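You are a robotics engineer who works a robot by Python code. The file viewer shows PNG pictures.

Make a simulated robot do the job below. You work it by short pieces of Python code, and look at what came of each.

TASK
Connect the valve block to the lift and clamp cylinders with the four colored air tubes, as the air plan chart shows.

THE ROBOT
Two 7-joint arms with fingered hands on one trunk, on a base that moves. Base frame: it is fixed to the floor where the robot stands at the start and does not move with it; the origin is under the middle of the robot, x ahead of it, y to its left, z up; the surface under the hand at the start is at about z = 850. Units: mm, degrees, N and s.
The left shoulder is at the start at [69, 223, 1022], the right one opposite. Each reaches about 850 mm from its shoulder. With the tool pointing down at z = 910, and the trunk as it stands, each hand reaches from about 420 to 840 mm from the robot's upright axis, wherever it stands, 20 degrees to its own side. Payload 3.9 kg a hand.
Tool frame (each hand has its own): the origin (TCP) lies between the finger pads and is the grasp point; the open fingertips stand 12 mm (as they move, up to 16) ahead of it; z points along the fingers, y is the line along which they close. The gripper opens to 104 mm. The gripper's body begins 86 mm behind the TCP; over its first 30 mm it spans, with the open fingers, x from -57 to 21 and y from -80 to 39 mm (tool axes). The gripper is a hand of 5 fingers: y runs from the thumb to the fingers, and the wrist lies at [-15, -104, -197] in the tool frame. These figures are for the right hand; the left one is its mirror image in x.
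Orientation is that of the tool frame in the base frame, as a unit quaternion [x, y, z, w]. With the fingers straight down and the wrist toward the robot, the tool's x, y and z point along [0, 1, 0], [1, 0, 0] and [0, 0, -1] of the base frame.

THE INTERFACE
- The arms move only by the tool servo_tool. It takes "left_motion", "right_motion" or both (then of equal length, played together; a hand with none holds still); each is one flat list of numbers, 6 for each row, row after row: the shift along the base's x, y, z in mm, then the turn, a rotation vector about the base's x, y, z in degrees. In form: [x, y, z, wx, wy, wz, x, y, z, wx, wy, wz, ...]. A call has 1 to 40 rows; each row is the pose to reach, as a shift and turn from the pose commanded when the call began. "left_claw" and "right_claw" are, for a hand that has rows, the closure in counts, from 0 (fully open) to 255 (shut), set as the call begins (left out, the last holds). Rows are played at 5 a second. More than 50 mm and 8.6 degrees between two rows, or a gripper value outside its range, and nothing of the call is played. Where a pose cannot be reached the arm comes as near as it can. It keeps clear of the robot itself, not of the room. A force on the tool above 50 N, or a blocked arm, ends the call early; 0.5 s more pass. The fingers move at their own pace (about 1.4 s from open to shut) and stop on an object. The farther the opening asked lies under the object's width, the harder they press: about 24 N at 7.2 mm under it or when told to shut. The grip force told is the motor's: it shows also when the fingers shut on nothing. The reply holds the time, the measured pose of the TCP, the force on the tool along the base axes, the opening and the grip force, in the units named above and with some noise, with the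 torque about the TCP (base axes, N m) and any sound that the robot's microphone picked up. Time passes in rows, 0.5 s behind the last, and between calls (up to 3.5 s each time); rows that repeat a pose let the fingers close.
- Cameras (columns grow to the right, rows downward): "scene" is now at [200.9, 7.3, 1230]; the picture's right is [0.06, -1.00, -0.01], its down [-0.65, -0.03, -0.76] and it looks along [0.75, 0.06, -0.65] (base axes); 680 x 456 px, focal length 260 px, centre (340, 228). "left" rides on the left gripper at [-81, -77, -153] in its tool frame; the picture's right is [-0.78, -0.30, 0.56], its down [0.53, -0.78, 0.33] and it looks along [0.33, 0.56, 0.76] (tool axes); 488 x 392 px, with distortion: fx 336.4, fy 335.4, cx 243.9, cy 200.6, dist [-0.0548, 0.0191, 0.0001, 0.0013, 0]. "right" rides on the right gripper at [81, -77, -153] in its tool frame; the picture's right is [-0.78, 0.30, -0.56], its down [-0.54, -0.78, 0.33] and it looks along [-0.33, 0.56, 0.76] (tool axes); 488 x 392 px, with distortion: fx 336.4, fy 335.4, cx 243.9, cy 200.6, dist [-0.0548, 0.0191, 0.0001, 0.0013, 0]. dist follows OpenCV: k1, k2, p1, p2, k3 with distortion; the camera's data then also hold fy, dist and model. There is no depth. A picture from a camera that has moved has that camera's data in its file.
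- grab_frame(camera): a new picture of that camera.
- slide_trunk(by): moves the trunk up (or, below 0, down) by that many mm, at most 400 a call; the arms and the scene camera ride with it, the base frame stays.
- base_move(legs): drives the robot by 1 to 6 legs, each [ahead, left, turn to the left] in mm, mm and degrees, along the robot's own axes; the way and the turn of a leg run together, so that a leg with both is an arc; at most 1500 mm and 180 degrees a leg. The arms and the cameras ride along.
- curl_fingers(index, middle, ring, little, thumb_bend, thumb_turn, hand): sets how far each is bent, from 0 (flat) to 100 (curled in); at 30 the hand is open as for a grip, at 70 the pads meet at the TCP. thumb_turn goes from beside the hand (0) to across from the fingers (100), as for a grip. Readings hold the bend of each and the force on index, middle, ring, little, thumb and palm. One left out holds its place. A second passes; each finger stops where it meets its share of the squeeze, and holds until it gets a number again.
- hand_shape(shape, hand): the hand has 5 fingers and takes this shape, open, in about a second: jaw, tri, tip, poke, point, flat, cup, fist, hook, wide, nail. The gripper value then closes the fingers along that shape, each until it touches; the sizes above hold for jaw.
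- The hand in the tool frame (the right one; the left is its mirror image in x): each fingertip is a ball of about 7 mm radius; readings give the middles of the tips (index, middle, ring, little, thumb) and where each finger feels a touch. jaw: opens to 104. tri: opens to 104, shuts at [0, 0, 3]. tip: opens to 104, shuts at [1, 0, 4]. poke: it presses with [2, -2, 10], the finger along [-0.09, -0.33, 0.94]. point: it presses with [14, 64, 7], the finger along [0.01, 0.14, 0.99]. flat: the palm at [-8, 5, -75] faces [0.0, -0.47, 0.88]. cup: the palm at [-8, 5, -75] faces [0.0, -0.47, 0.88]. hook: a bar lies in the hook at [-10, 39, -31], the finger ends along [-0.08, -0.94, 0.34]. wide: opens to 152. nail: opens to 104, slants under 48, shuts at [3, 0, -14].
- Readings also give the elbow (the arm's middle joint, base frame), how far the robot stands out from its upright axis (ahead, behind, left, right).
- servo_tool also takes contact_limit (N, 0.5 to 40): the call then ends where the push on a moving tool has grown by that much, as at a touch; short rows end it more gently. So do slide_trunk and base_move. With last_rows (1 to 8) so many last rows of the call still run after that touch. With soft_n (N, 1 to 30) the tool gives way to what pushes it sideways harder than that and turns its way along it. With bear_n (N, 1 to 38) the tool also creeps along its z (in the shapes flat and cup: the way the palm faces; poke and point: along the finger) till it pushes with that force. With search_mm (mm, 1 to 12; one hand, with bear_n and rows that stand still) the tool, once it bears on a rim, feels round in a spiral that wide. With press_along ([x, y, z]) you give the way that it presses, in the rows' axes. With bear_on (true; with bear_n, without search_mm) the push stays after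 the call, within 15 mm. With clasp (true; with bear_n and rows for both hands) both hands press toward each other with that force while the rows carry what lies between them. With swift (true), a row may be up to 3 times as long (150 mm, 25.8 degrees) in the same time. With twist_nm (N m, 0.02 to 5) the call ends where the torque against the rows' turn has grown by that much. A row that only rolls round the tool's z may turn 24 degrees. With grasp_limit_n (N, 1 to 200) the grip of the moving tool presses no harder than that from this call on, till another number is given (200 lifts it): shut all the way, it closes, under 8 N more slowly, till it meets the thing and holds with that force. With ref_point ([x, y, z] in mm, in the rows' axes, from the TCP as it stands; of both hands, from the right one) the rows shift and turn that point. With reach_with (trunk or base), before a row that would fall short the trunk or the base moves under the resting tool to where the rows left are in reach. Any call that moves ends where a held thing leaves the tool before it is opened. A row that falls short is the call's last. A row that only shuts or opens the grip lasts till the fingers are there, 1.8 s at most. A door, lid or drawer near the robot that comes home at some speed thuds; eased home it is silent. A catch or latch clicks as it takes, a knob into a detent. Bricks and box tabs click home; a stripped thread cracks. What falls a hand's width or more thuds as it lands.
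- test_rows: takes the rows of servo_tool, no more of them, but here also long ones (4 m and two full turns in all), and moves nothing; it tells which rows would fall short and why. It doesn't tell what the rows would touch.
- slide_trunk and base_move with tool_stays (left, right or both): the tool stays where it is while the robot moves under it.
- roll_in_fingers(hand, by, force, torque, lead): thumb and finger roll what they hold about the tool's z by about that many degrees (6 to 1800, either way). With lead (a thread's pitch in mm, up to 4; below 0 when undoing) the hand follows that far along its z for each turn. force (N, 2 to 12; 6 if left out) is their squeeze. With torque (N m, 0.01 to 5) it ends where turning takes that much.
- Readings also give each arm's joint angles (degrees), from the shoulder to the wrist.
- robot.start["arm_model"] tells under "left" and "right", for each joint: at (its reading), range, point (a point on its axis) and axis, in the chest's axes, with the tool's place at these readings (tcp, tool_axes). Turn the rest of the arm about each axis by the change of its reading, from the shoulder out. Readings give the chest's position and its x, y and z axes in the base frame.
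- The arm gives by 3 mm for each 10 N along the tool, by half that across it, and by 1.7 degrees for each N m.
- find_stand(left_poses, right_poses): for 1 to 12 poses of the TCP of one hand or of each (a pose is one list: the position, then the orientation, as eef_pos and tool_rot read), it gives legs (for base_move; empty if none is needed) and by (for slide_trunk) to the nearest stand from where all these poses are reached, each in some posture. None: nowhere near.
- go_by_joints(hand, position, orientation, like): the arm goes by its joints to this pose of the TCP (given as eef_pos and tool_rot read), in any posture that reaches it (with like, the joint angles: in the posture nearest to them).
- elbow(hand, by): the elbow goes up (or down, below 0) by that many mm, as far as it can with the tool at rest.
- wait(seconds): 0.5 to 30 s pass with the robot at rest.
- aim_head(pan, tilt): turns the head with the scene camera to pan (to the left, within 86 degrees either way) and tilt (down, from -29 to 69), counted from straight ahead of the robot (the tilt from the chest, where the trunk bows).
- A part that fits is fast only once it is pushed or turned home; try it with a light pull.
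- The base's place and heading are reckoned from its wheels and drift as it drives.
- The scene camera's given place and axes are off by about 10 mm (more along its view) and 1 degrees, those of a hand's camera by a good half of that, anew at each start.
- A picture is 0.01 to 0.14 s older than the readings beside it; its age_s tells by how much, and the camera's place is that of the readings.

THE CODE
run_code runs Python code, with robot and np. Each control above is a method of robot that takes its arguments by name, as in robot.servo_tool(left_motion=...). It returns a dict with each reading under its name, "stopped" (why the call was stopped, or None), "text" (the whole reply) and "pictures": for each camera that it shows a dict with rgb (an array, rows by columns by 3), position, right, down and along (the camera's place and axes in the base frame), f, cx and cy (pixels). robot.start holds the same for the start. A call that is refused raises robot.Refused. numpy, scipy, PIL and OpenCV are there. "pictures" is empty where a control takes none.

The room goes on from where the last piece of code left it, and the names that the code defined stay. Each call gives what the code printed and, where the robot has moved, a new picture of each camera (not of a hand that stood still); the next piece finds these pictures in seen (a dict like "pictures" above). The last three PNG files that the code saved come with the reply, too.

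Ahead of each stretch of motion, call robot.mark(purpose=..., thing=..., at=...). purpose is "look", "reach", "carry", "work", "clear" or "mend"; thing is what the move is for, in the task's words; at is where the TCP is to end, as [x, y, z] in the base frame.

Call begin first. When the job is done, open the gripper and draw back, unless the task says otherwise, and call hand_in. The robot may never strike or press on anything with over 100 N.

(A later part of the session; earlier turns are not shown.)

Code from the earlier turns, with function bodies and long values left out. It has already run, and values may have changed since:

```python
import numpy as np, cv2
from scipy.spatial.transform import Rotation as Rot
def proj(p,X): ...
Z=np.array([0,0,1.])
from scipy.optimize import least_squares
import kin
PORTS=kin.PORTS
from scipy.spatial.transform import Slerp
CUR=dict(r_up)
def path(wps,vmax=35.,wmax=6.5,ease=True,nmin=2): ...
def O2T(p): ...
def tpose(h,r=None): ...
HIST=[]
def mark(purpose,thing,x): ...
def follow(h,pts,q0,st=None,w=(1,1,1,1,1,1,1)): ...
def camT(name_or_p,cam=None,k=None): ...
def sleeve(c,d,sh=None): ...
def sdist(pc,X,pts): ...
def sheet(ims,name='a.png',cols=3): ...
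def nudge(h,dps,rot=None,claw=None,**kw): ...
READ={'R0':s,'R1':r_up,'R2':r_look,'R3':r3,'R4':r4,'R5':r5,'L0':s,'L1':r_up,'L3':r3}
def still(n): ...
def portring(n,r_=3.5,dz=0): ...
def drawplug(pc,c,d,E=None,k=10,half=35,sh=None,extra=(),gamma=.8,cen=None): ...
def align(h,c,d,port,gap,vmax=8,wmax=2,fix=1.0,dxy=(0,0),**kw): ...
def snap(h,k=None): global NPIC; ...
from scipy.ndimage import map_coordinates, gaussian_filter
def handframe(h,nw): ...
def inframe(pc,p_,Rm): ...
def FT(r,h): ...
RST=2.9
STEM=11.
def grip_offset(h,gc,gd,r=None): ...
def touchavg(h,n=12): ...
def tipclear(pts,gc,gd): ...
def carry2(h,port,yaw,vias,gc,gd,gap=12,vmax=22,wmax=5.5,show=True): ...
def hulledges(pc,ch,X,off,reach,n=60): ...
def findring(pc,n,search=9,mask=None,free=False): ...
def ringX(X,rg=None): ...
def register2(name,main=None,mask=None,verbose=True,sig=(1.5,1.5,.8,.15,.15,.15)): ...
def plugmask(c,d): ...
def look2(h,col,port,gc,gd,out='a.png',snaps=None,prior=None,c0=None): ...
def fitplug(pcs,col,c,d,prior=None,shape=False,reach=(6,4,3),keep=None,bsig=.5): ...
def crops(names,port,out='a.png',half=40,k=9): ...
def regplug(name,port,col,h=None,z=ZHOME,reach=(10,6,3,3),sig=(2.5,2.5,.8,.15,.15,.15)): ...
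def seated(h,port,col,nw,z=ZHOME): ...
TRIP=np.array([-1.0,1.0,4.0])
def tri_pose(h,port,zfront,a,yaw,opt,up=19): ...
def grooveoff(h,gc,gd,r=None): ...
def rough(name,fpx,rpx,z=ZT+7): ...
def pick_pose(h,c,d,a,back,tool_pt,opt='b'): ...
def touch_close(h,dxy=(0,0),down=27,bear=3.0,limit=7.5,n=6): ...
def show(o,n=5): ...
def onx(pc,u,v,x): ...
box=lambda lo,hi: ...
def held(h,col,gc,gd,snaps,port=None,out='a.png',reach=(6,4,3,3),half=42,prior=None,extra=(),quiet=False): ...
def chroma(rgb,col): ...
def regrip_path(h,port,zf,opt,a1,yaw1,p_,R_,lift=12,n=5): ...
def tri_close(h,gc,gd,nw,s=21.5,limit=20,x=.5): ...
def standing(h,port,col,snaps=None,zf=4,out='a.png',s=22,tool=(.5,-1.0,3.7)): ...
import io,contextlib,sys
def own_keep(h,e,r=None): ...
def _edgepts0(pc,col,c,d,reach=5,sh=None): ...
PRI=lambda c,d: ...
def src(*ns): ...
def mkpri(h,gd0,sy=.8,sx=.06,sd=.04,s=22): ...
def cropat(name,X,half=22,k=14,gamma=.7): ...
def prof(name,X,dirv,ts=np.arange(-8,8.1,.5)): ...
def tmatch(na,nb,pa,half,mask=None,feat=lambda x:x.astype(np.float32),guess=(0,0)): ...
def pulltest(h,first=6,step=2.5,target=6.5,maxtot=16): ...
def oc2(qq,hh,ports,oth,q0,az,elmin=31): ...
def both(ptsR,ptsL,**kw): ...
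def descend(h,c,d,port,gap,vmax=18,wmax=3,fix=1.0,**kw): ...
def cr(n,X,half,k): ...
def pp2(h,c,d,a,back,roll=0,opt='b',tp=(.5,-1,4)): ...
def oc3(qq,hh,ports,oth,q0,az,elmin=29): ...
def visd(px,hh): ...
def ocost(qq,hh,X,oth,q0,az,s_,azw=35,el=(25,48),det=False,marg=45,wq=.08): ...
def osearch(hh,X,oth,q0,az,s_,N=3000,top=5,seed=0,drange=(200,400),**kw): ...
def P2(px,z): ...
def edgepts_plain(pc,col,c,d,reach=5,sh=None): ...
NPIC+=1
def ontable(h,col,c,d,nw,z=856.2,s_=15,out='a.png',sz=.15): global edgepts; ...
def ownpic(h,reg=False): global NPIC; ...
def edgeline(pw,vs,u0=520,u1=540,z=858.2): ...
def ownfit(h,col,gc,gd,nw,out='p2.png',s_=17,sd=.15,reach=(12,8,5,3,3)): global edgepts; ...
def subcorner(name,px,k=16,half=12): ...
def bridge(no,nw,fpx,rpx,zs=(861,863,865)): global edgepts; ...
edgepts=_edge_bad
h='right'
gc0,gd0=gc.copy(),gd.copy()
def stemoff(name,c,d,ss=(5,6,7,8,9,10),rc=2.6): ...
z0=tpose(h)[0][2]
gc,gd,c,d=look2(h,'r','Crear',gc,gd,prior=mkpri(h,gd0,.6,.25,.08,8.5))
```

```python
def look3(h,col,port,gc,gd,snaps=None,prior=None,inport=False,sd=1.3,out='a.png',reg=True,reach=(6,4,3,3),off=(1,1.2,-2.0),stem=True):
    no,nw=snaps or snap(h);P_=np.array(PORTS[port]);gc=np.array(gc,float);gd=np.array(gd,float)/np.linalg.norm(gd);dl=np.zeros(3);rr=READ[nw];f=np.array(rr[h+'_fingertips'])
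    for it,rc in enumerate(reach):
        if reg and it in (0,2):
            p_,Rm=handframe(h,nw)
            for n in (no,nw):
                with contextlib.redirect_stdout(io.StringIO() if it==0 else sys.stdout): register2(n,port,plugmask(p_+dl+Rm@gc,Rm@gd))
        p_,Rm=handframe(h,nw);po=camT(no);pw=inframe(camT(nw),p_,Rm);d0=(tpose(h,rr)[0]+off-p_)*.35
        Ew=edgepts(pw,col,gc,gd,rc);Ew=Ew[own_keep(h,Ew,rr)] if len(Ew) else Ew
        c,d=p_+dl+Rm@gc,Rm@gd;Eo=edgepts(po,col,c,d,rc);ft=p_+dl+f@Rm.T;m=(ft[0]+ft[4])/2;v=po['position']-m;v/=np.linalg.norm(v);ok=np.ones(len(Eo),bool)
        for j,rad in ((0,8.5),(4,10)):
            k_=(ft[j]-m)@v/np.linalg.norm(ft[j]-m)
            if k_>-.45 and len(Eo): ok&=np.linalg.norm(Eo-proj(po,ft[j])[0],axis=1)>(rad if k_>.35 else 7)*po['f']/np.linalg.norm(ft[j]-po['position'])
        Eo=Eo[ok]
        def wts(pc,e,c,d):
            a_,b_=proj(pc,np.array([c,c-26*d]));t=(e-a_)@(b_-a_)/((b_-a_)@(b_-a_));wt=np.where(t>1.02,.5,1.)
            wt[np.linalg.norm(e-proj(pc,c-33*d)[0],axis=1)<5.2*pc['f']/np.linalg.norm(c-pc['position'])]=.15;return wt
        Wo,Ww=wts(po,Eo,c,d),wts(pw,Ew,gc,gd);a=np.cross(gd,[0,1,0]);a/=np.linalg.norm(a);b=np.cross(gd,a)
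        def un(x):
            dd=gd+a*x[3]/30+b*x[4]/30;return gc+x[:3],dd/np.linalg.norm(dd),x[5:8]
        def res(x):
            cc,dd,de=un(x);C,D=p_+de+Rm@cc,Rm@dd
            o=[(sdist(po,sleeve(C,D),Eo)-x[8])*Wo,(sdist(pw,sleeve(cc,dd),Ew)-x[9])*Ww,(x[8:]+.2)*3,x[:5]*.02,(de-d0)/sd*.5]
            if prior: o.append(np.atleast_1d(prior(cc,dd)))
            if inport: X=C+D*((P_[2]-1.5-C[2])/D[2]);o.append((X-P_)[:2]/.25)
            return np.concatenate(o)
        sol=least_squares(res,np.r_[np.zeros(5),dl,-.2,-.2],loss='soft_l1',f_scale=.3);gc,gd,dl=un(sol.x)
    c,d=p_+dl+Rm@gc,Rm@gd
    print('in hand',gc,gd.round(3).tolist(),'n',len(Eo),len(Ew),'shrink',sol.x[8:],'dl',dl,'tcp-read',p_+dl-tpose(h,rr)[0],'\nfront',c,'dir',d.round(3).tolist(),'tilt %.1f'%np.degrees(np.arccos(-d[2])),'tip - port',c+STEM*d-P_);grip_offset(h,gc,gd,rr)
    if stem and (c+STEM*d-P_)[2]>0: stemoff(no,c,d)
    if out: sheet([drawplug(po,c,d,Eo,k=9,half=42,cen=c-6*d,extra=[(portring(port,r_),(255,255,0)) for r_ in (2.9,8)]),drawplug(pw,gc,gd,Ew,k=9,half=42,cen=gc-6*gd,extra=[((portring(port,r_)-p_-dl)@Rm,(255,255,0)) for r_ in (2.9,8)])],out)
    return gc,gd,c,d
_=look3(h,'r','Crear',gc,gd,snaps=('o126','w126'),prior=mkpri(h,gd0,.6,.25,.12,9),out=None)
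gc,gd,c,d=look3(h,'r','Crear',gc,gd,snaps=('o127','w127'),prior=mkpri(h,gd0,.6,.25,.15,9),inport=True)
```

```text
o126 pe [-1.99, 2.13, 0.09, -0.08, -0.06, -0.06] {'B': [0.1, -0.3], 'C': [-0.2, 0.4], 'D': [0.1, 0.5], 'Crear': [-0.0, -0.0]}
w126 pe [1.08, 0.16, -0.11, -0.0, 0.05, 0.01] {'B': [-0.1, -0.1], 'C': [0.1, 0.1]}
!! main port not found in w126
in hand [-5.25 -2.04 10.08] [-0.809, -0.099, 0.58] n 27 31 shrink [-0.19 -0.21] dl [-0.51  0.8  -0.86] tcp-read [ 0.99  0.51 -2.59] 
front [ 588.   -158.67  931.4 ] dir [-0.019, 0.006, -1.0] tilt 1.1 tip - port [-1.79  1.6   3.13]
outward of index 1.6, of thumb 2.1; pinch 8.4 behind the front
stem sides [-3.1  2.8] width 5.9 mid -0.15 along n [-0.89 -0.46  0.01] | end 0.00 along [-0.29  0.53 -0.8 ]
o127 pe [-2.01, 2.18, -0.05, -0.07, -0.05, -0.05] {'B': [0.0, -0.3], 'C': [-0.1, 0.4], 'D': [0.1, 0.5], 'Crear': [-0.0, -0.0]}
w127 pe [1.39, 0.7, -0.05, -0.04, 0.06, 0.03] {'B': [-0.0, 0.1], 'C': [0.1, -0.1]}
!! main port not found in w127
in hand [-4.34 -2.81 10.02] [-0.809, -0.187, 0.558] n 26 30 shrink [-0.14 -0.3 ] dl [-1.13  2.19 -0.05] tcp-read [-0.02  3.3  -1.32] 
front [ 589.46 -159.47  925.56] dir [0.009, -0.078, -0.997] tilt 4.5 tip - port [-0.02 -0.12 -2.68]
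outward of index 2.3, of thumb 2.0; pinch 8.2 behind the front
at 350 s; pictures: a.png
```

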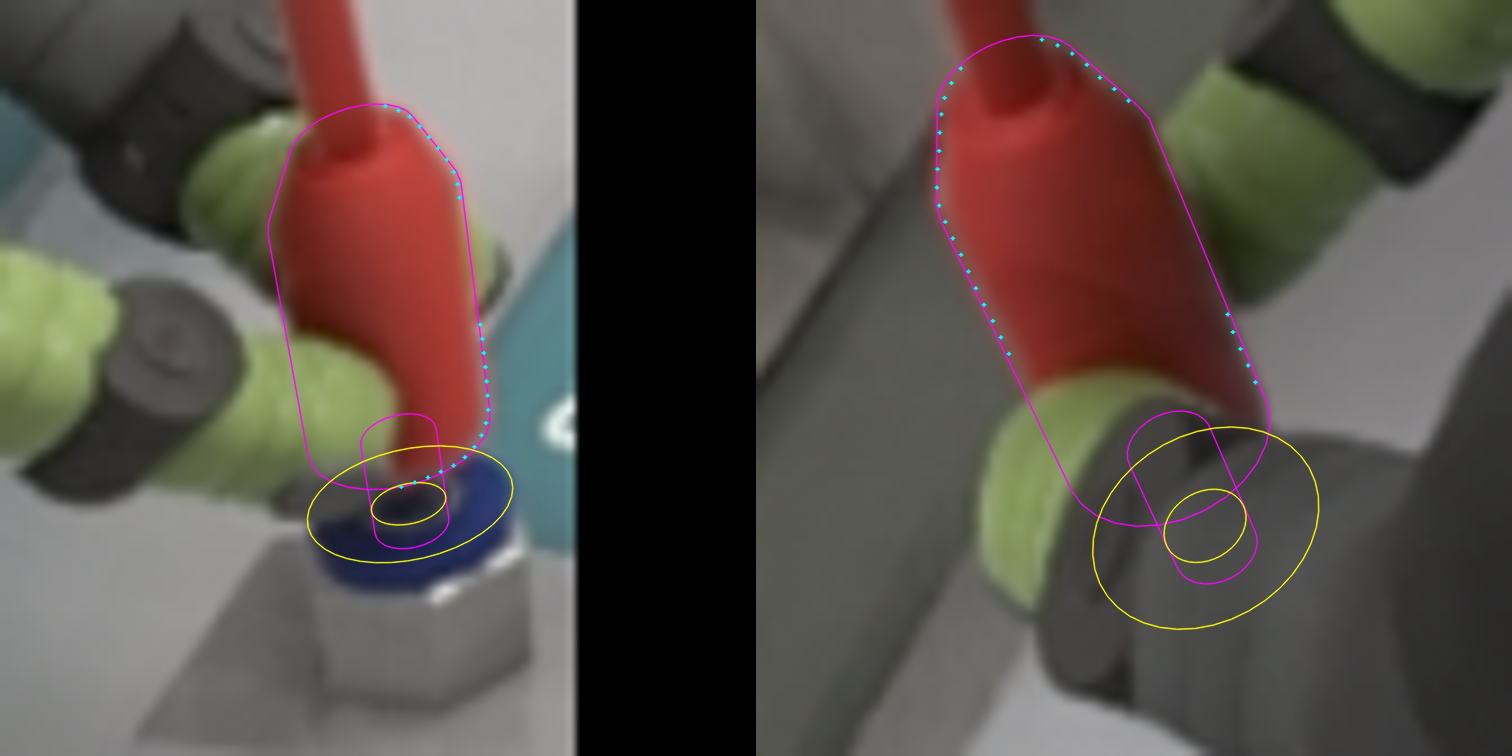

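```python
z0=tpose(h)[0][2]
r=nudge(h,[[0,-.8,-.2],[0,-1.6,-.8]]+[[0,-1.7,-z_] for z_ in (1.8,3,4.2,5.4)],contact_limit=4.5)
print('sank',z0-tpose(h)[0][2])
gc,gd,c,d=look3(h,'r','Crear',gc,gd,prior=mkpri(h,gd0,.6,.25,.15,9),inport=True)
```

```text
t 351.7 stopped: stopped in row 6 (right hand): the force on the tool changed by as much as was asked; the commanded pose now lies on the row's line, as far along as the tool got | trunk [-391.0, 0.0] chest [ 127.22 -344.45 1276.9 ]
right T [ 593.51 -160.56  935.3 ] F(t) [ 0.26 -0.88  3.  ] Tq [-0.02, -0.01, -0.01] w 7.6 gf 13.1 ff [11.3, 0.0, 0.0, 0.0, 11.9, 0.1] 
    q [52.0, 45.0, -69.1, 58.2, 141.2, -77.7, -44.1] sw 84 clear 20
  >> right_touch : [[2.2, 5.8, 4.8], None, None, None, [0.8, -6.7, 3.8]]
  >> right joints allow a turn about the tool's z of : [170.0, -30.0]
  >> stopped in row 6 (right hand) : the force on the tool changed by as much as was asked; the commanded pose now lies on the row's line, as far along as the tool got
sank 1.1000000000000227
o128 pe [-2.0, 2.17, -0.01, -0.08, -0.06, -0.1] {'B': [0.1, -0.3], 'C': [-0.1, 0.4], 'D': [0.1, 0.6], 'Crear': [-0.0, -0.0]}
w128 pe [1.79, 0.51, -0.1, -0.02, 0.08, 0.03] {'B': [0.1, 0.1]}
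!! main port not found in w128
in hand [-5.49 -2.12 10.08] [-0.84, -0.131, 0.527] n 29 32 shrink [-0.07 -0.29] dl [-0.78  2.22  0.27] tcp-read [ 0.74  2.   -1.78] 
front [ 589.2  -160.11  923.11] dir [0.044, -0.017, -0.999] tilt 2.7 tip - port [ 0.09 -0.1  -5.15]
outward of index 2.0, of thumb 3.1; pinch 8.1 behind the front
at 352 s; pictures: scene, a.png
```

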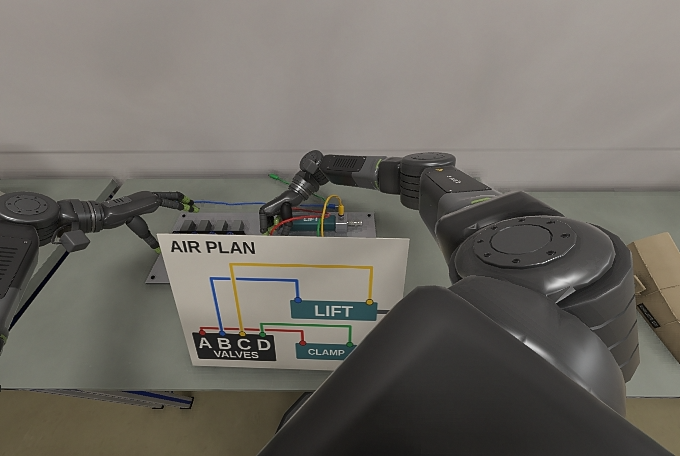

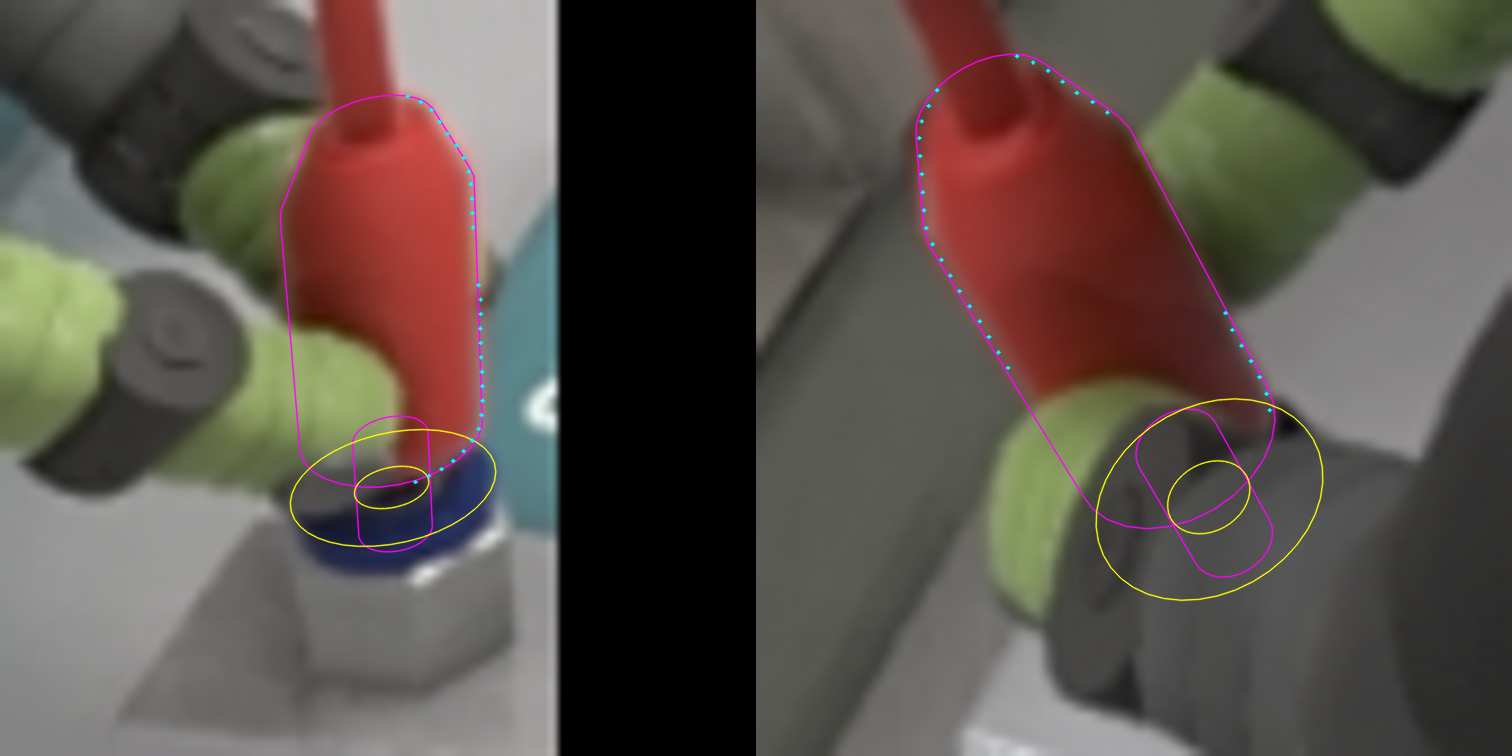

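```python
np.set_printoptions(precision=1,suppress=True,linewidth=170)
p_,R_=tpose(h);print(TRIP)
for a1,y1 in ((62,180),(62,170),(70,175)):
    w=regrip_path(h,'Crear',5.8,'b',a1,y1,p_+[.7,2,-1.8],R_,lift=5,n=4);pts=path([(p_+[.7,2,-1.8],R_)]+w,8,5);f=follow(h,pts,CUR[h+'_joint angles']);print(a1,y1,len(pts),w[-1][0],f[-1],f[:,8:].min(0))
print([ (k,v) for k,v in CUR.items() if 'shape' in k])
```

```text
[-1.  1.  4.]
62 180 8 [ 590.6 -161.2  951.1] [ 60.5  59.7 -77.7  92.7 114.7 -48.8 -21.2  89.6  75.5  73.2  50.5] [22.5 73.2 24.2]
62 170 9 [ 590.4 -161.4  951.1] [ 59.1  63.2 -78.2  98.9 107.  -40.4  -7.4  91.1  85.4  59.6  50.7] [22.8 59.6 23.4]
70 175 10 [ 589.9 -161.2  951.2] [ 61.7  62.7 -79.8 101.9  98.1 -41.7  -5.8  90.6  85.8  41.8  52.7] [22.5 41.8 23.8]
[('left_shape', 'jaw'), ('right_shape', 'tip')]
at 352 s; pictures: none, as the robot has not moved
```

```python
np.set_printoptions(precision=2,suppress=True,linewidth=170)
def swing(h,c,d,a1,yaw1,opt='b',up=23,n=4,off=None):
    """open-finger path from the present grip to the steep one; poses in the measured (camera) frame"""
    p_,R_=tpose(h);p_=p_+(np.array([.8,1.5,-1.8]) if off is None else off);Rg=kin.insR(h,kin.plugdir(h,opt,a1),yaw1);T0=np.array([-.5*kin.SG[h],-1,3.7]);X1=c-up*d
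    X0=p_+R_@T0;sl=Slerp([0,1],Rot.from_matrix([R_,Rg]));w=[]
    for t in np.linspace(0,1,n+1)[1:]:
        Rm=sl(t).as_matrix();w.append((X0+(X1-X0)*min(1,1.3*t)-Rm@T0,Rm))
    return p_,R_,w
r=nudge(h,[[.3,0,-1.2],[.5,0,-2.4],[.5,0,-3]],contact_limit=3.5)
p_,R_,w=swing(h,c,d,64,178)
mark('reach','red plug sleeve, steep grip for pressing',w[-1][0])
pts=path([(p_,R_)]+w,7,4.5);pts=[(p_+[0,0,.7],R_),(p_+[0,0,1.5],R_)]+[(a+[0,0,1.5],b) for a,b in pts]+[(pts[-1][0]+[0,0,1.5],pts[-1][1])]
r=nudge(h,[p-p_ for p,Rm in pts],[np.degrees(Rot.from_matrix(Rm@R_.T).as_rotvec()) for p,Rm in pts],claw=178)
gc,gd,c,d,dt=standing(h,'Crear','r',zf=5.5,s=23)
```

```text
t 352.9 stopped: stopped in row 3 (right hand): the force on the tool changed by as much as was asked; the commanded pose now lies on the row's line, as far along as the tool got | trunk [-391.0, 0.0] chest [ 127.22 -344.45 1276.9 ]
right T [ 594.82 -163.01  934.6 ] F(t) [ 0.55 -0.25  2.9 ] Tq [-0.02, 0.01, -0.02] w 7.6 gf 13.2 ff [11.4, 0.0, 0.0, 0.0, 11.8, 0.0] 
    q [52.0, 45.0, -69.0, 58.0, 141.1, -77.9, -44.1] sw 84 clear 20
  >> right_touch : [[2.7, 6.2, 4.2], None, None, None, [-0.2, -6.8, 4.0]]
  >> right joints allow a turn about the tool's z of : [170.0, -30.0]
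  >> stopped in row 3 (right hand) : the force on the tool changed by as much as was asked; the commanded pose now lies on the row's line, as far along as the tool got
t 356.9 stopped: None | trunk [-391.0, 0.0] chest [ 127.21 -344.23 1276.9 ]
right T [ 590.23 -158.1   952.6 ] F(t) [-1.05  0.58  0.5 ] Tq [0.01, -0.01, 0.0] w 30.5 gf 0.0 ff [0.0, 0.0, 0.0, 0.0, 0.0, 0.1] 
    q [59.4, 60.9, -76.3, 96.0, 109.5, -46.6, -16.1] sw 89 clear 78
  >> right joints allow a turn about the tool's z of : [190.0, -140.0]
o129 pe [-2.14, 1.95, 0.16, -0.14, -0.03, -0.09] {'B': [0.1, -0.2], 'C': [-0.2, 0.5], 'D': [0.1, 0.5], 'Lrear': [0.6, 0.2], 'Crear': [-0.0, -0.0]}
w129 pe [0.18, 0.17, -0.05, 0.01, 0.02, 0.0] {'A': [0.0, -0.4], 'B': [-0.0, 0.4]}
!! main port not found in w129
in hand [-10.84  -0.96  26.34] [-0.453, 0.003, 0.892] [(53, -0.3, 0.1), (35, -0.09, 0.34)] 
front [ 588.83 -160.26  922.92] dir [0.017, 0.002, -1.0] tilt 1.0 tcp(cam)-tcp(read) [ 0.41 -1.26 -1.26]
tip - port [-0.56 -0.04 -5.36]
depth 5.4 shift in tool [-0.92 -0.02  2.13] table [-0.1  -0.02 -2.32]
outward of index 0.0, of thumb 0.8; pinch 25.1 behind the front
at 357 s; pictures: scene, right, a.png
```

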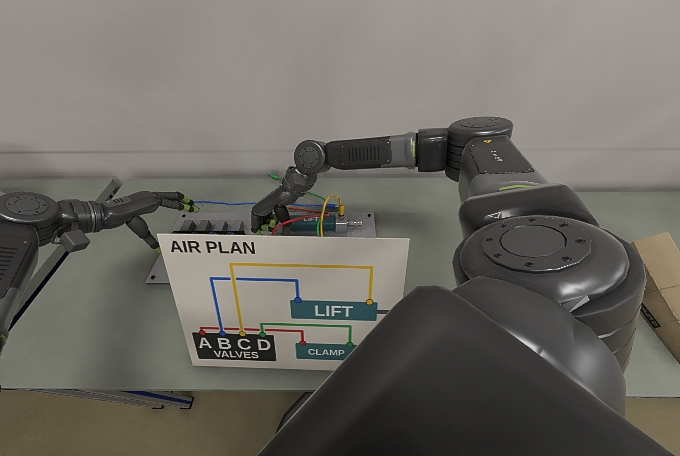

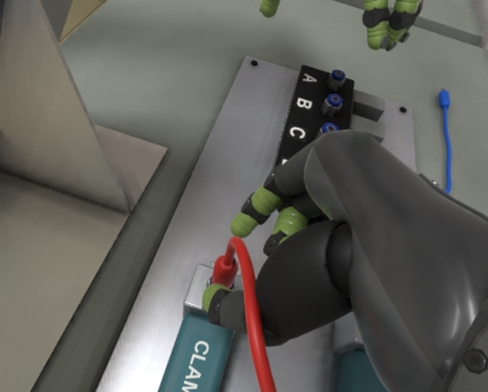

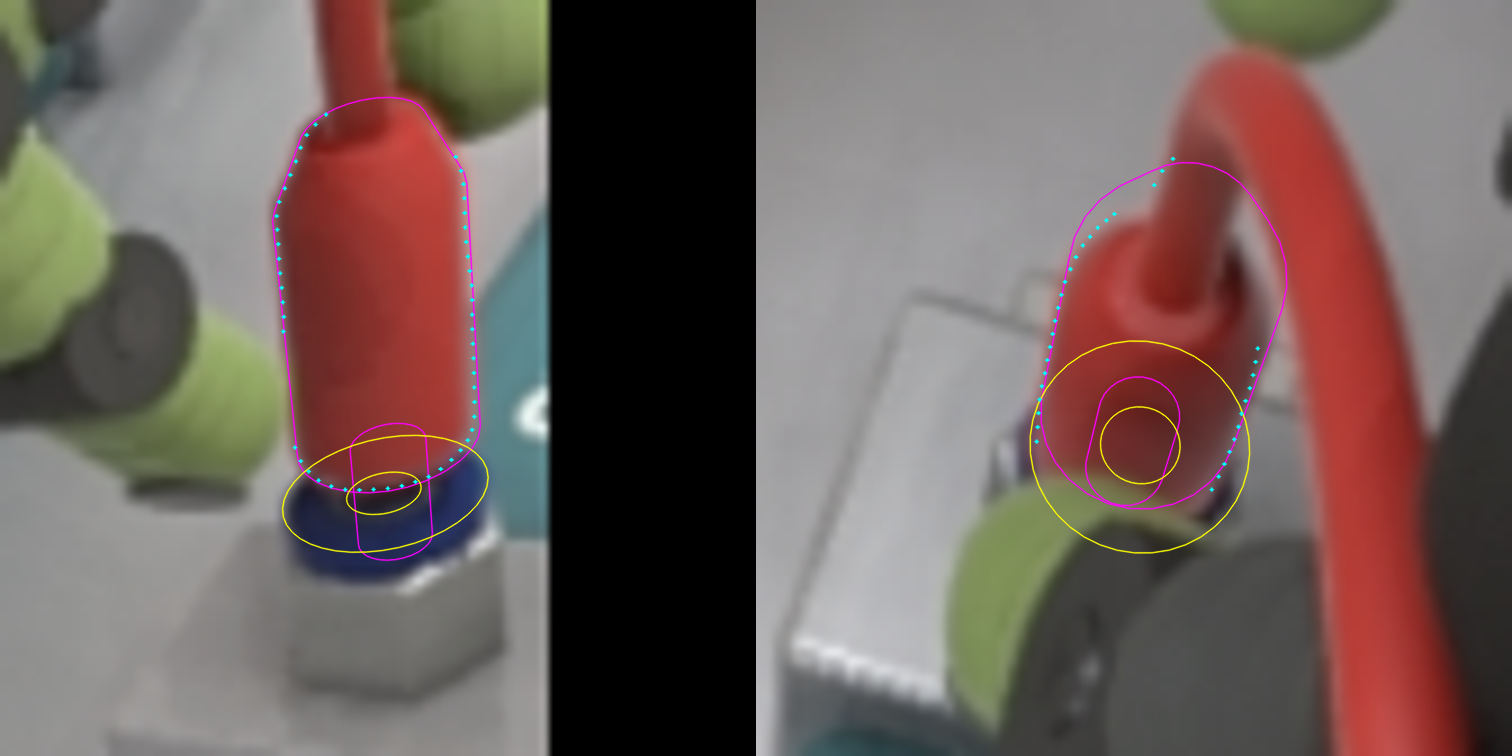

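```python
g0=gc+np.array([0,-3,0])
gc,gd,c2,d2=look3(h,'r','Crear',g0,gd,snaps=('o129','w129'),inport=True,reach=(5,4,3,3),sd=2)
p_,R_=tpose(h);dt=(gc-23*gd)-np.array([.5,-1,3.7]);print(dt,R_@dt)
```

```text
o129 pe [-2.12, 1.98, 0.17, -0.13, -0.03, -0.08] {'B': [0.1, -0.3], 'C': [-0.2, 0.5], 'D': [0.1, 0.5], 'Lrear': [0.6, 0.2], 'Crear': [-0.0, -0.0]}
w129 pe [0.18, 0.17, -0.05, 0.01, 0.02, 0.0] {'A': [0.0, -0.4], 'B': [-0.0, 0.4]}
!! main port not found in w129
in hand [-11.99  -2.37  28.41] [-0.461, 0.024, 0.887] n 54 40 shrink [-0.18 -0.36] dl [0.4  1.27 2.22] tcp-read [0.8  0.02 0.96] 
front [ 589.3  -160.4   922.77] dir [0.028, 0.023, -0.999] tilt 2.1 tip - port [ 0.02  0.06 -5.5 ]
outward of index 0.3, of thumb 1.0; pinch 27.4 behind the front
[-1.88 -1.93  4.31] [-0.27 -1.92 -4.7 ]
at 357 s; pictures: a.png
```

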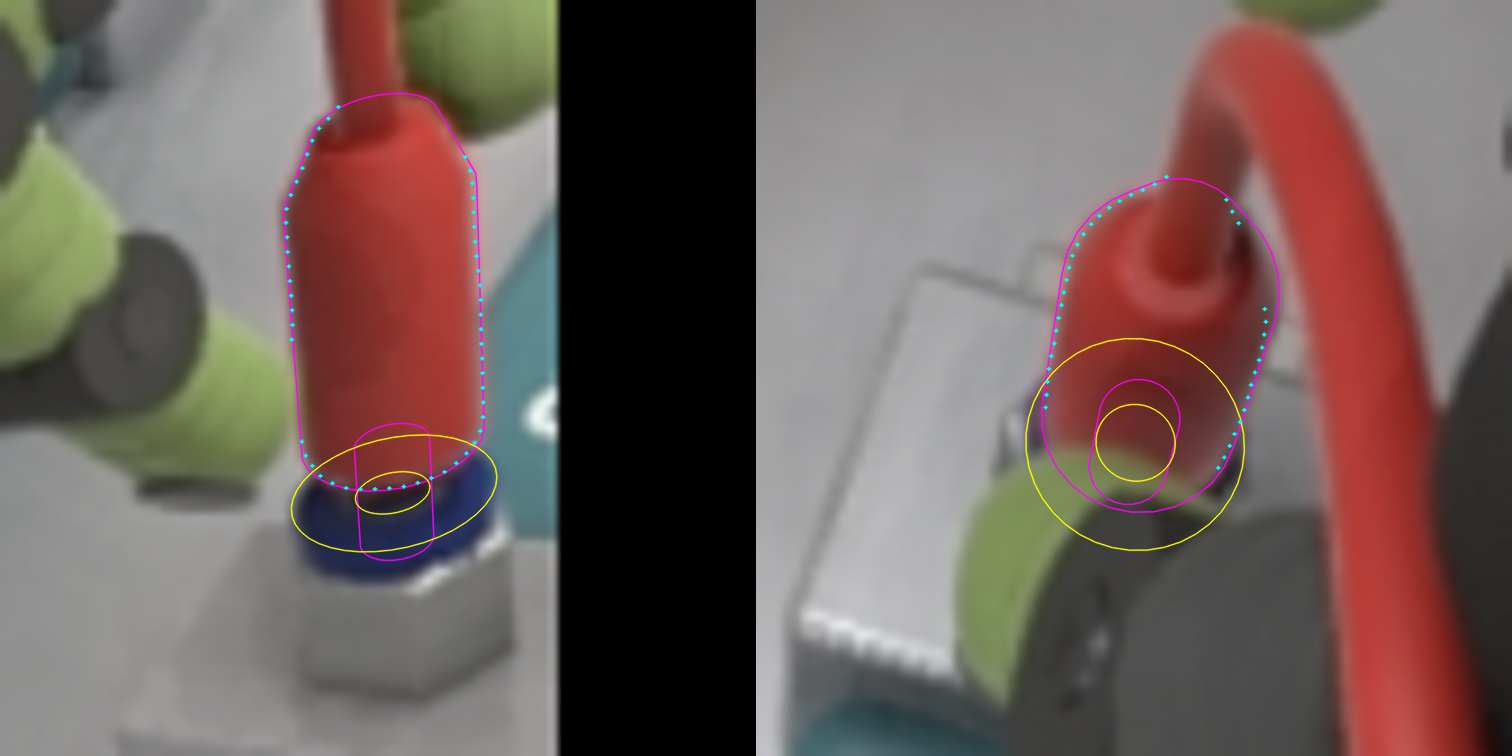

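```python
def tipsview(h,no,off,X,half=48,k=8):
    po=camT(no);p_,R_=tpose(h,READ[no]);f=np.array(READ[no][h+'_fingertips']);ft=p_+off+f@R_.T;ex=[]
    for j,rad in ((0,7),(4,8)):
        v=ft[j]-po['position'];v/=np.linalg.norm(v);a=np.cross(v,Z);a/=np.linalg.norm(a);b=np.cross(v,a);t=np.linspace(0,2*np.pi,30)[:,None];ex.append((ft[j]+rad*(a*np.cos(t)+b*np.sin(t)),(255,255,0)))
    return drawplug(po,None,None,None,k=k,half=half,extra=ex,cen=np.array(X,float))
sheet([tipsview(h,'o129',o_,c2+[0,0,22]) for o_ in ([.8,1.2,-1.8],[.8,0,1])],'a.png')
```

```text
at 357 s; pictures: a.png
```

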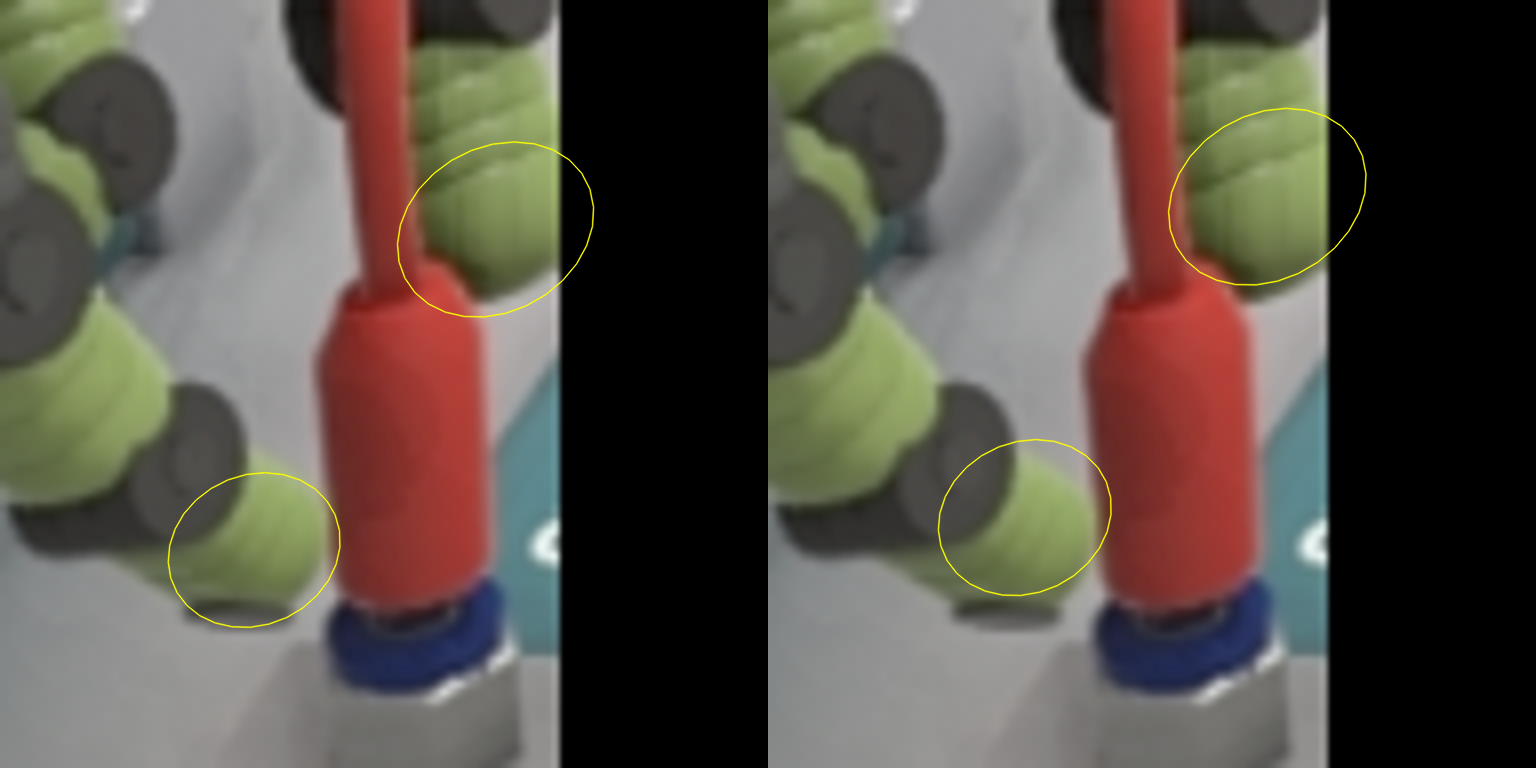

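```python
p_,R_=tpose(h);dp=(c2-23*d2)-(p_+[.8,1.2,-1.4]+R_@np.array([.5,-1,3.7]));print(dp)
r=nudge(h,[dp*.6,dp,dp],claw=198)
r=nudge(h,still(3),claw=255,grasp_limit_n=200);print(r[h+'_fingertips'][0],r[h+'_fingertips'][4],FT(r,h))
gc,gd,c,d=look3(h,'r','Crear',np.array([.5,-1,3.7])+23*gd,gd,inport=True,prior=mkpri(h,gd,.6,.25,.15,23),sd=1.0)
```

```text
[-0.26 -3.11 -2.34]
t 357.9 stopped: None | trunk [-391.0, 0.0] chest [ 127.18 -344.55 1276.9 ]
right T [ 588.93 -162.23  950.2 ] F(t) [0.25 0.55 0.8 ] Tq [0.01, -0.02, -0.01] w 23.5 gf 0.1 ff [0.1, 0.0, 0.0, 0.1, 0.1, 0.0] 
    q [59.0, 61.2, -76.3, 96.4, 109.4, -46.3, -16.3] sw 89 clear 79
  >> right joints allow a turn about the tool's z of : [190.0, -140.0]
t 360.0 stopped: None | trunk [-391.0, 0.0] chest [ 126.96 -344.55 1276.9 ]
right T [ 589.01 -162.04  950.6 ] F(t) [-0.11 -0.5   1.3 ] Tq [-0.02, 0.0, -0.01] w 3.3 gf 11.3 ff [13.5, 0.1, 0.1, 0.1, 15.1, 0.1] 
    q [59.0, 61.2, -76.3, 96.4, 109.5, -46.4, -16.3] sw 89 clear 79
  >> left_mean force : [-0.07, 0.09, -0.02]
  >> right_mean force : [0.06, 0.07, 0.55]
  >> right_touch : [[1.5, 6.4, 3.7], None, None, None, [-0.4, -7.9, 3.4]]
  >> right joints allow a turn about the tool's z of : [190.0, -140.0]
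[1.6, 8.5, 5.7] [-0.3, -13.5, 2.7] [0.08 0.04 0.55]
o130 pe [-2.05, 1.8, 0.1, -0.14, -0.02, -0.07] {'B': [0.0, -0.3], 'C': [-0.2, 0.4], 'D': [0.1, 0.5], 'Lrear': [0.6, 0.3], 'Crear': [-0.0, -0.0]}
w130 pe [0.58, 0.13, -0.08, 0.01, 0.04, 0.01] {'A': [0.0, -0.3], 'B': [0.0, 0.3]}
!! main port not found in w130
in hand [-11.6   -1.21  24.27] [-0.456, 0.039, 0.889] n 34 19 shrink [-0.13 -0.42] dl [ 0.27  2.96 -0.96] tcp-read [ 0.7   2.79 -1.24] 
front [ 589.44 -160.46  922.46] dir [0.021, 0.038, -0.999] tilt 2.5 tip - port [ 0.08  0.16 -5.81]
outward of index -3.2, of thumb -0.1; pinch 23.5 behind the front
at 360 s; pictures: scene, right, a.png
```

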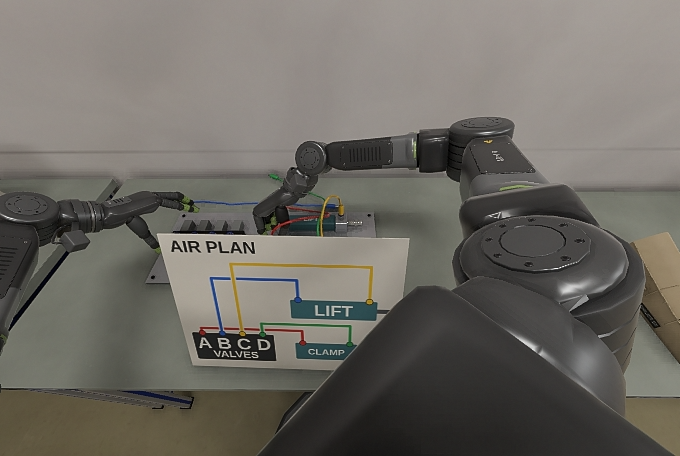

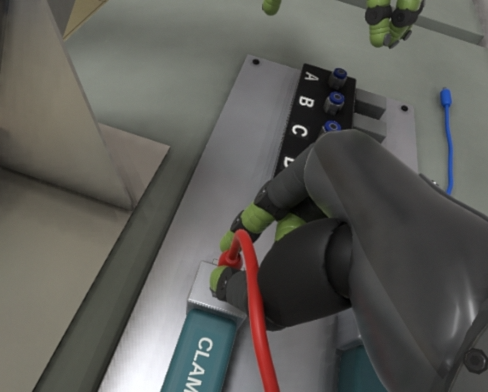

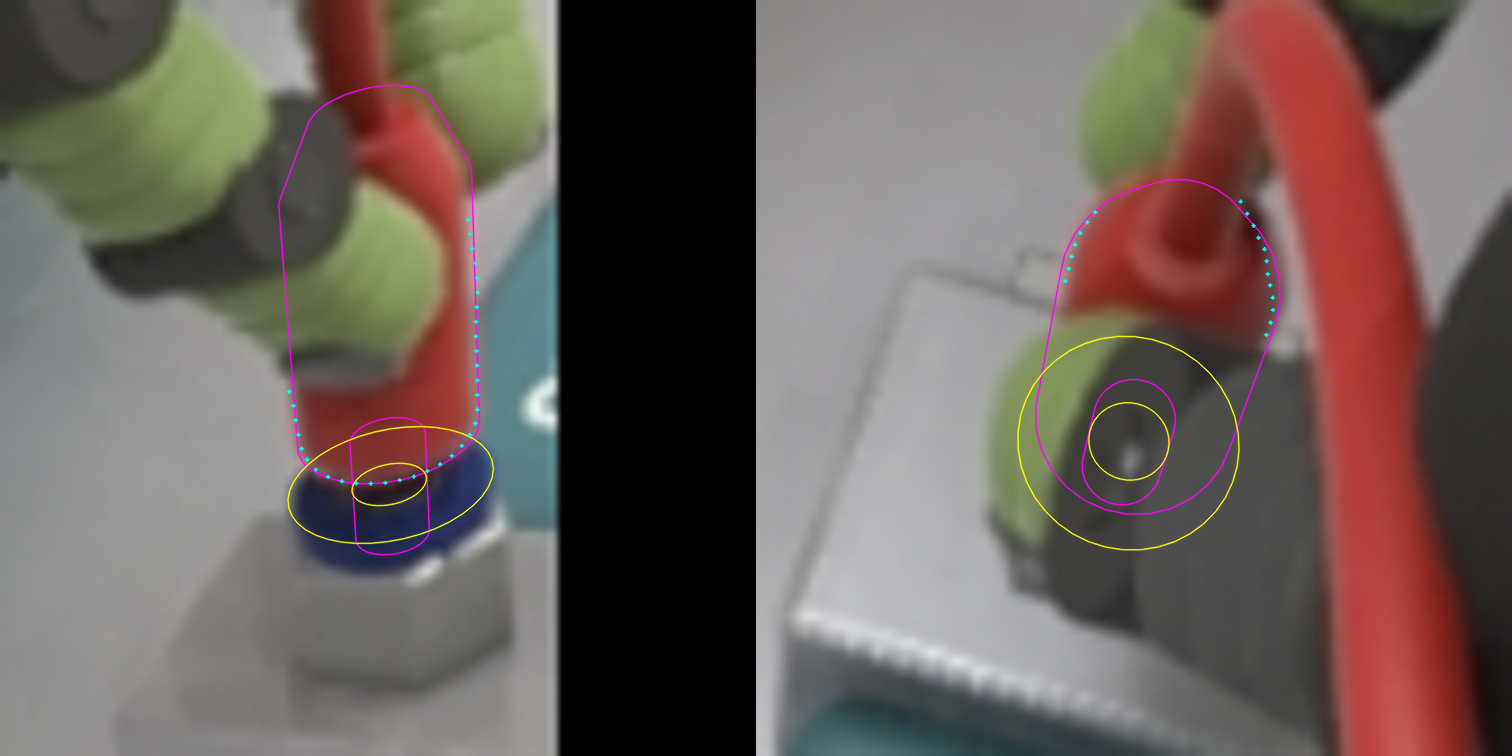

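```python
for i,r_ in enumerate(HIST):
    F_=r_['right_ft_force']
    if abs(F_[2])>9 or r_.get('heard'):
        print(i,r_['time_s'],np.round(O2T(r_['right_eef_pos']),1),F_,'w',r_['right_gripper_width'],r_['right_gripper_force'],r_['right_finger forces'][0],r_['right_finger forces'][4],r_['right_fingertips'][0],r_['right_fingertips'][4],r_.get('heard'))
```

```text
10 44.1 [ 595.7 -272.4  938.5] [-0.4, -0.8, 9.9] w 7.9 24.1 22.6 24.3 [1.6, 10.3, 2.9] [2.5, -12.3, 2.3] None
11 45.9 [ 596.4 -272.3  935.4] [0.2, -3.9, 17.2] w 8.5 23.9 22.0 27.6 [2.4, 8.7, 4.2] [4.6, -13.1, 1.5] None
12 47.8 [ 595.7 -274.2  929.1] [2.0, 1.1, 20.9] w 8.5 23.6 25.8 24.9 [2.4, 8.7, 4.2] [5.7, -11.3, 1.9] snap
13 50.6 [ 593.7 -272.4  940.6] [1.2, 1.4, 2.4] w 9.0 16.7 12.1 10.1 [1.4, 9.8, 4.0] [4.8, -13.2, 3.1] pop
17 59.3 [ 598.  -276.6  925.3] [5.5, -3.5, 21.4] w 7.8 24.2 22.1 26.5 [2.0, 8.8, 4.2] [13.9, -8.5, 1.2] None
23 70.8 [ 595.5 -270.5  939.5] [0.0, -4.0, 15.6] w 6.3 24.6 23.2 27.3 [2.5, 8.7, 4.2] [1.1, -14.3, 2.9] snap
29 78.2 [ 593.1 -270.2  950.4] [-0.1, -1.0, -0.1] w 2.7 24.1 23.0 24.6 [1.5, 8.6, 4.1] [-4.8, -12.1, 2.7] pop
58 152.9 [ 588.4 -271.9  941.3] [-2.2, -0.5, 15.8] w 5.7 24.0 25.1 22.3 [1.4, 8.3, 3.9] [-2.7, -11.1, 2.2] None
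59 154.4 [ 588.1 -272.1  935.2] [-1.7, 3.0, 18.6] w 5.6 23.9 24.2 22.8 [1.4, 8.3, 3.9] [-5.1, -11.5, 2.2] snap
60 155.7 [ 588.3 -269.3  927.7] [-3.2, 3.0, 18.8] w 5.7 24.1 21.9 21.3 [1.2, 8.1, 4.7] [-8.6, -10.1, 1.5] None
68 169.5 [ 589.6 -271.3  944.7] [-1.2, -0.3, -9.9] w 0.5 17.9 8.9 14.0 [11.4, 6.3, 4.3] [2.1, -10.4, 3.2] None
69 171.4 [ 591.1 -269.5  940.9] [3.4, -1.2, 14.8] w 0.9 18.0 14.8 19.5 [11.4, 6.3, 4.3] [2.1, -10.2, 2.1] None
86 221.2 [ 712.3 -321.3  943. ] [-1.7, -5.7, 20.0] w 6.4 19.8 12.8 20.4 [10.0, 12.8, 4.4] [1.4, -6.7, 1.1] None
90 228.1 [ 714.5 -318.7  948.8] [-0.1, -0.6, 14.9] w 6.5 24.1 23.8 25.6 [1.0, 9.2, 4.2] [2.4, -12.6, 2.7] None
91 229.4 [ 713.3 -318.7  942.9] [0.9, -2.9, 21.4] w 6.5 24.0 24.6 28.1 [1.0, 9.2, 4.2] [2.4, -12.6, 2.7] snap
94 233.4 [ 713.5 -318.8  956.5] [0.8, 0.2, -0.6] w 7.2 16.0 14.9 15.0 [1.0, 9.2, 4.2] [2.5, -12.2, 3.1] pop
99 242.6 [ 712.9 -320.2  948.7] [-1.2, -2.4, 11.1] w 6.5 23.4 23.4 26.0 [1.0, 9.2, 4.2] [3.3, -12.7, 2.9] None
100 245.0 [ 714.5 -319.3  941.8] [-0.3, -4.1, 23.0] w 6.9 24.2 25.1 29.2 [1.0, 9.2, 4.2] [4.0, -12.4, 2.9] snap
101 248.0 [ 713.5 -318.7  955.5] [-0.5, 0.7, 1.9] w 5.8 15.7 15.2 15.1 [3.1, 10.2, 4.6] [3.4, -12.7, 3.0] pop
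107 262.6 [ 714.3 -319.3  941.4] [-1.3, -2.6, 23.4] w 6.0 25.0 25.2 28.6 [1.2, 8.3, 4.6] [7.8, -10.7, 2.2] snap
110 265.9 [ 713.4 -319.1  946.4] [-0.4, -0.3, -9.9] w 5.2 14.6 12.5 12.1 [1.0, 9.6, 4.0] [7.1, -12.1, 3.1] None
119 288.6 [ 596.5 -161.4  957.9] [-0.1, 0.1, 0.1] w 0.0 0.9 0.1 0.1 [1.7, 4.7, 4.5] [-0.6, -9.2, 3.2] thud
at 360 s; pictures: none, as the robot has not moved
```

```python
mark('work','press the red plug home in the clamp rear port',tpose(h)[0]-[0,0,6])
z0=tpose(h)[0][2]
r=nudge(h,[[0,0,-z_] for z_ in (2,4.5,7,10,13,16,18.5,21,23,25,25,25)],contact_limit=27)
print('sank',z0-tpose(h)[0][2],FT(r,h),r.get('heard'),r[h+'_fingertips'][0],r[h+'_fingertips'][4])
gc,gd,c,d=look3(h,'r','Crear',gc,gd,inport=True,prior=mkpri(h,gd,.8,.25,.15,23),sd=2.0,reach=(8,5,3,3))
```

```text
t 362.6 stopped: None | trunk [-391.0, 0.0] chest [ 123.16 -344.71 1277.  ]
right T [ 582.56 -160.79  930.2 ] F(t) [-10.8    0.36   8.5 ] Tq [0.04, -0.04, -0.02] w 0.8 gf 24.2 ff [1.2, 0.1, 0.0, 0.1, 0.0, 0.0] 
    q [57.8, 59.9, -78.5, 94.5, 110.7, -43.9, -19.2] sw 91 clear 74
  >> left_mean force : [-0.03, -0.01, -0.38]
  >> right_mean force : [-10.13, -4.31, 8.73]
  >> right_touch : [[1.2, 3.5, -13.8], None, None, None, None]
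  >> right joints allow a turn about the tool's z of : [190.0, -140.0]
  >> heard : snap
sank 20.399999999999977 [-11.01   0.23   8.73] snap [3.7, 1.2, 2.8] [3.7, -6.3, 1.6]
o131 pe [-2.31, 2.63, 0.13, -0.07, -0.04, 0.11] {'B': [-0.0, -0.2], 'C': [-0.2, 0.2], 'D': [-0.0, 0.1], 'Lrear': [0.2, 0.1]}
!! main port not found in o131
w131 pe [1.08, 0.3, -0.12, 0.01, 0.07, 0.02] {'A': [0.0, -0.4], 'B': [0.1, 0.3], 'C': [0.0, 0.0]}
!! main port not found in w131
in hand [-9.66 -2.91  7.63] [-0.345, -0.02, 0.938] n 17 12 shrink [-0.   -0.17] dl [ 1.48  3.87 -1.26] tcp-read [ 1.92  3.66 -2.87] 
front [ 589.68 -160.17  916.21] dir [-0.106, -0.015, -0.994] tilt 6.1 tip - port [ -1.07  -0.13 -12.  ]
outward of index -10.9, of thumb -10.4; pinch 9.7 behind the front
at 363 s; pictures: scene, right, a.png
```

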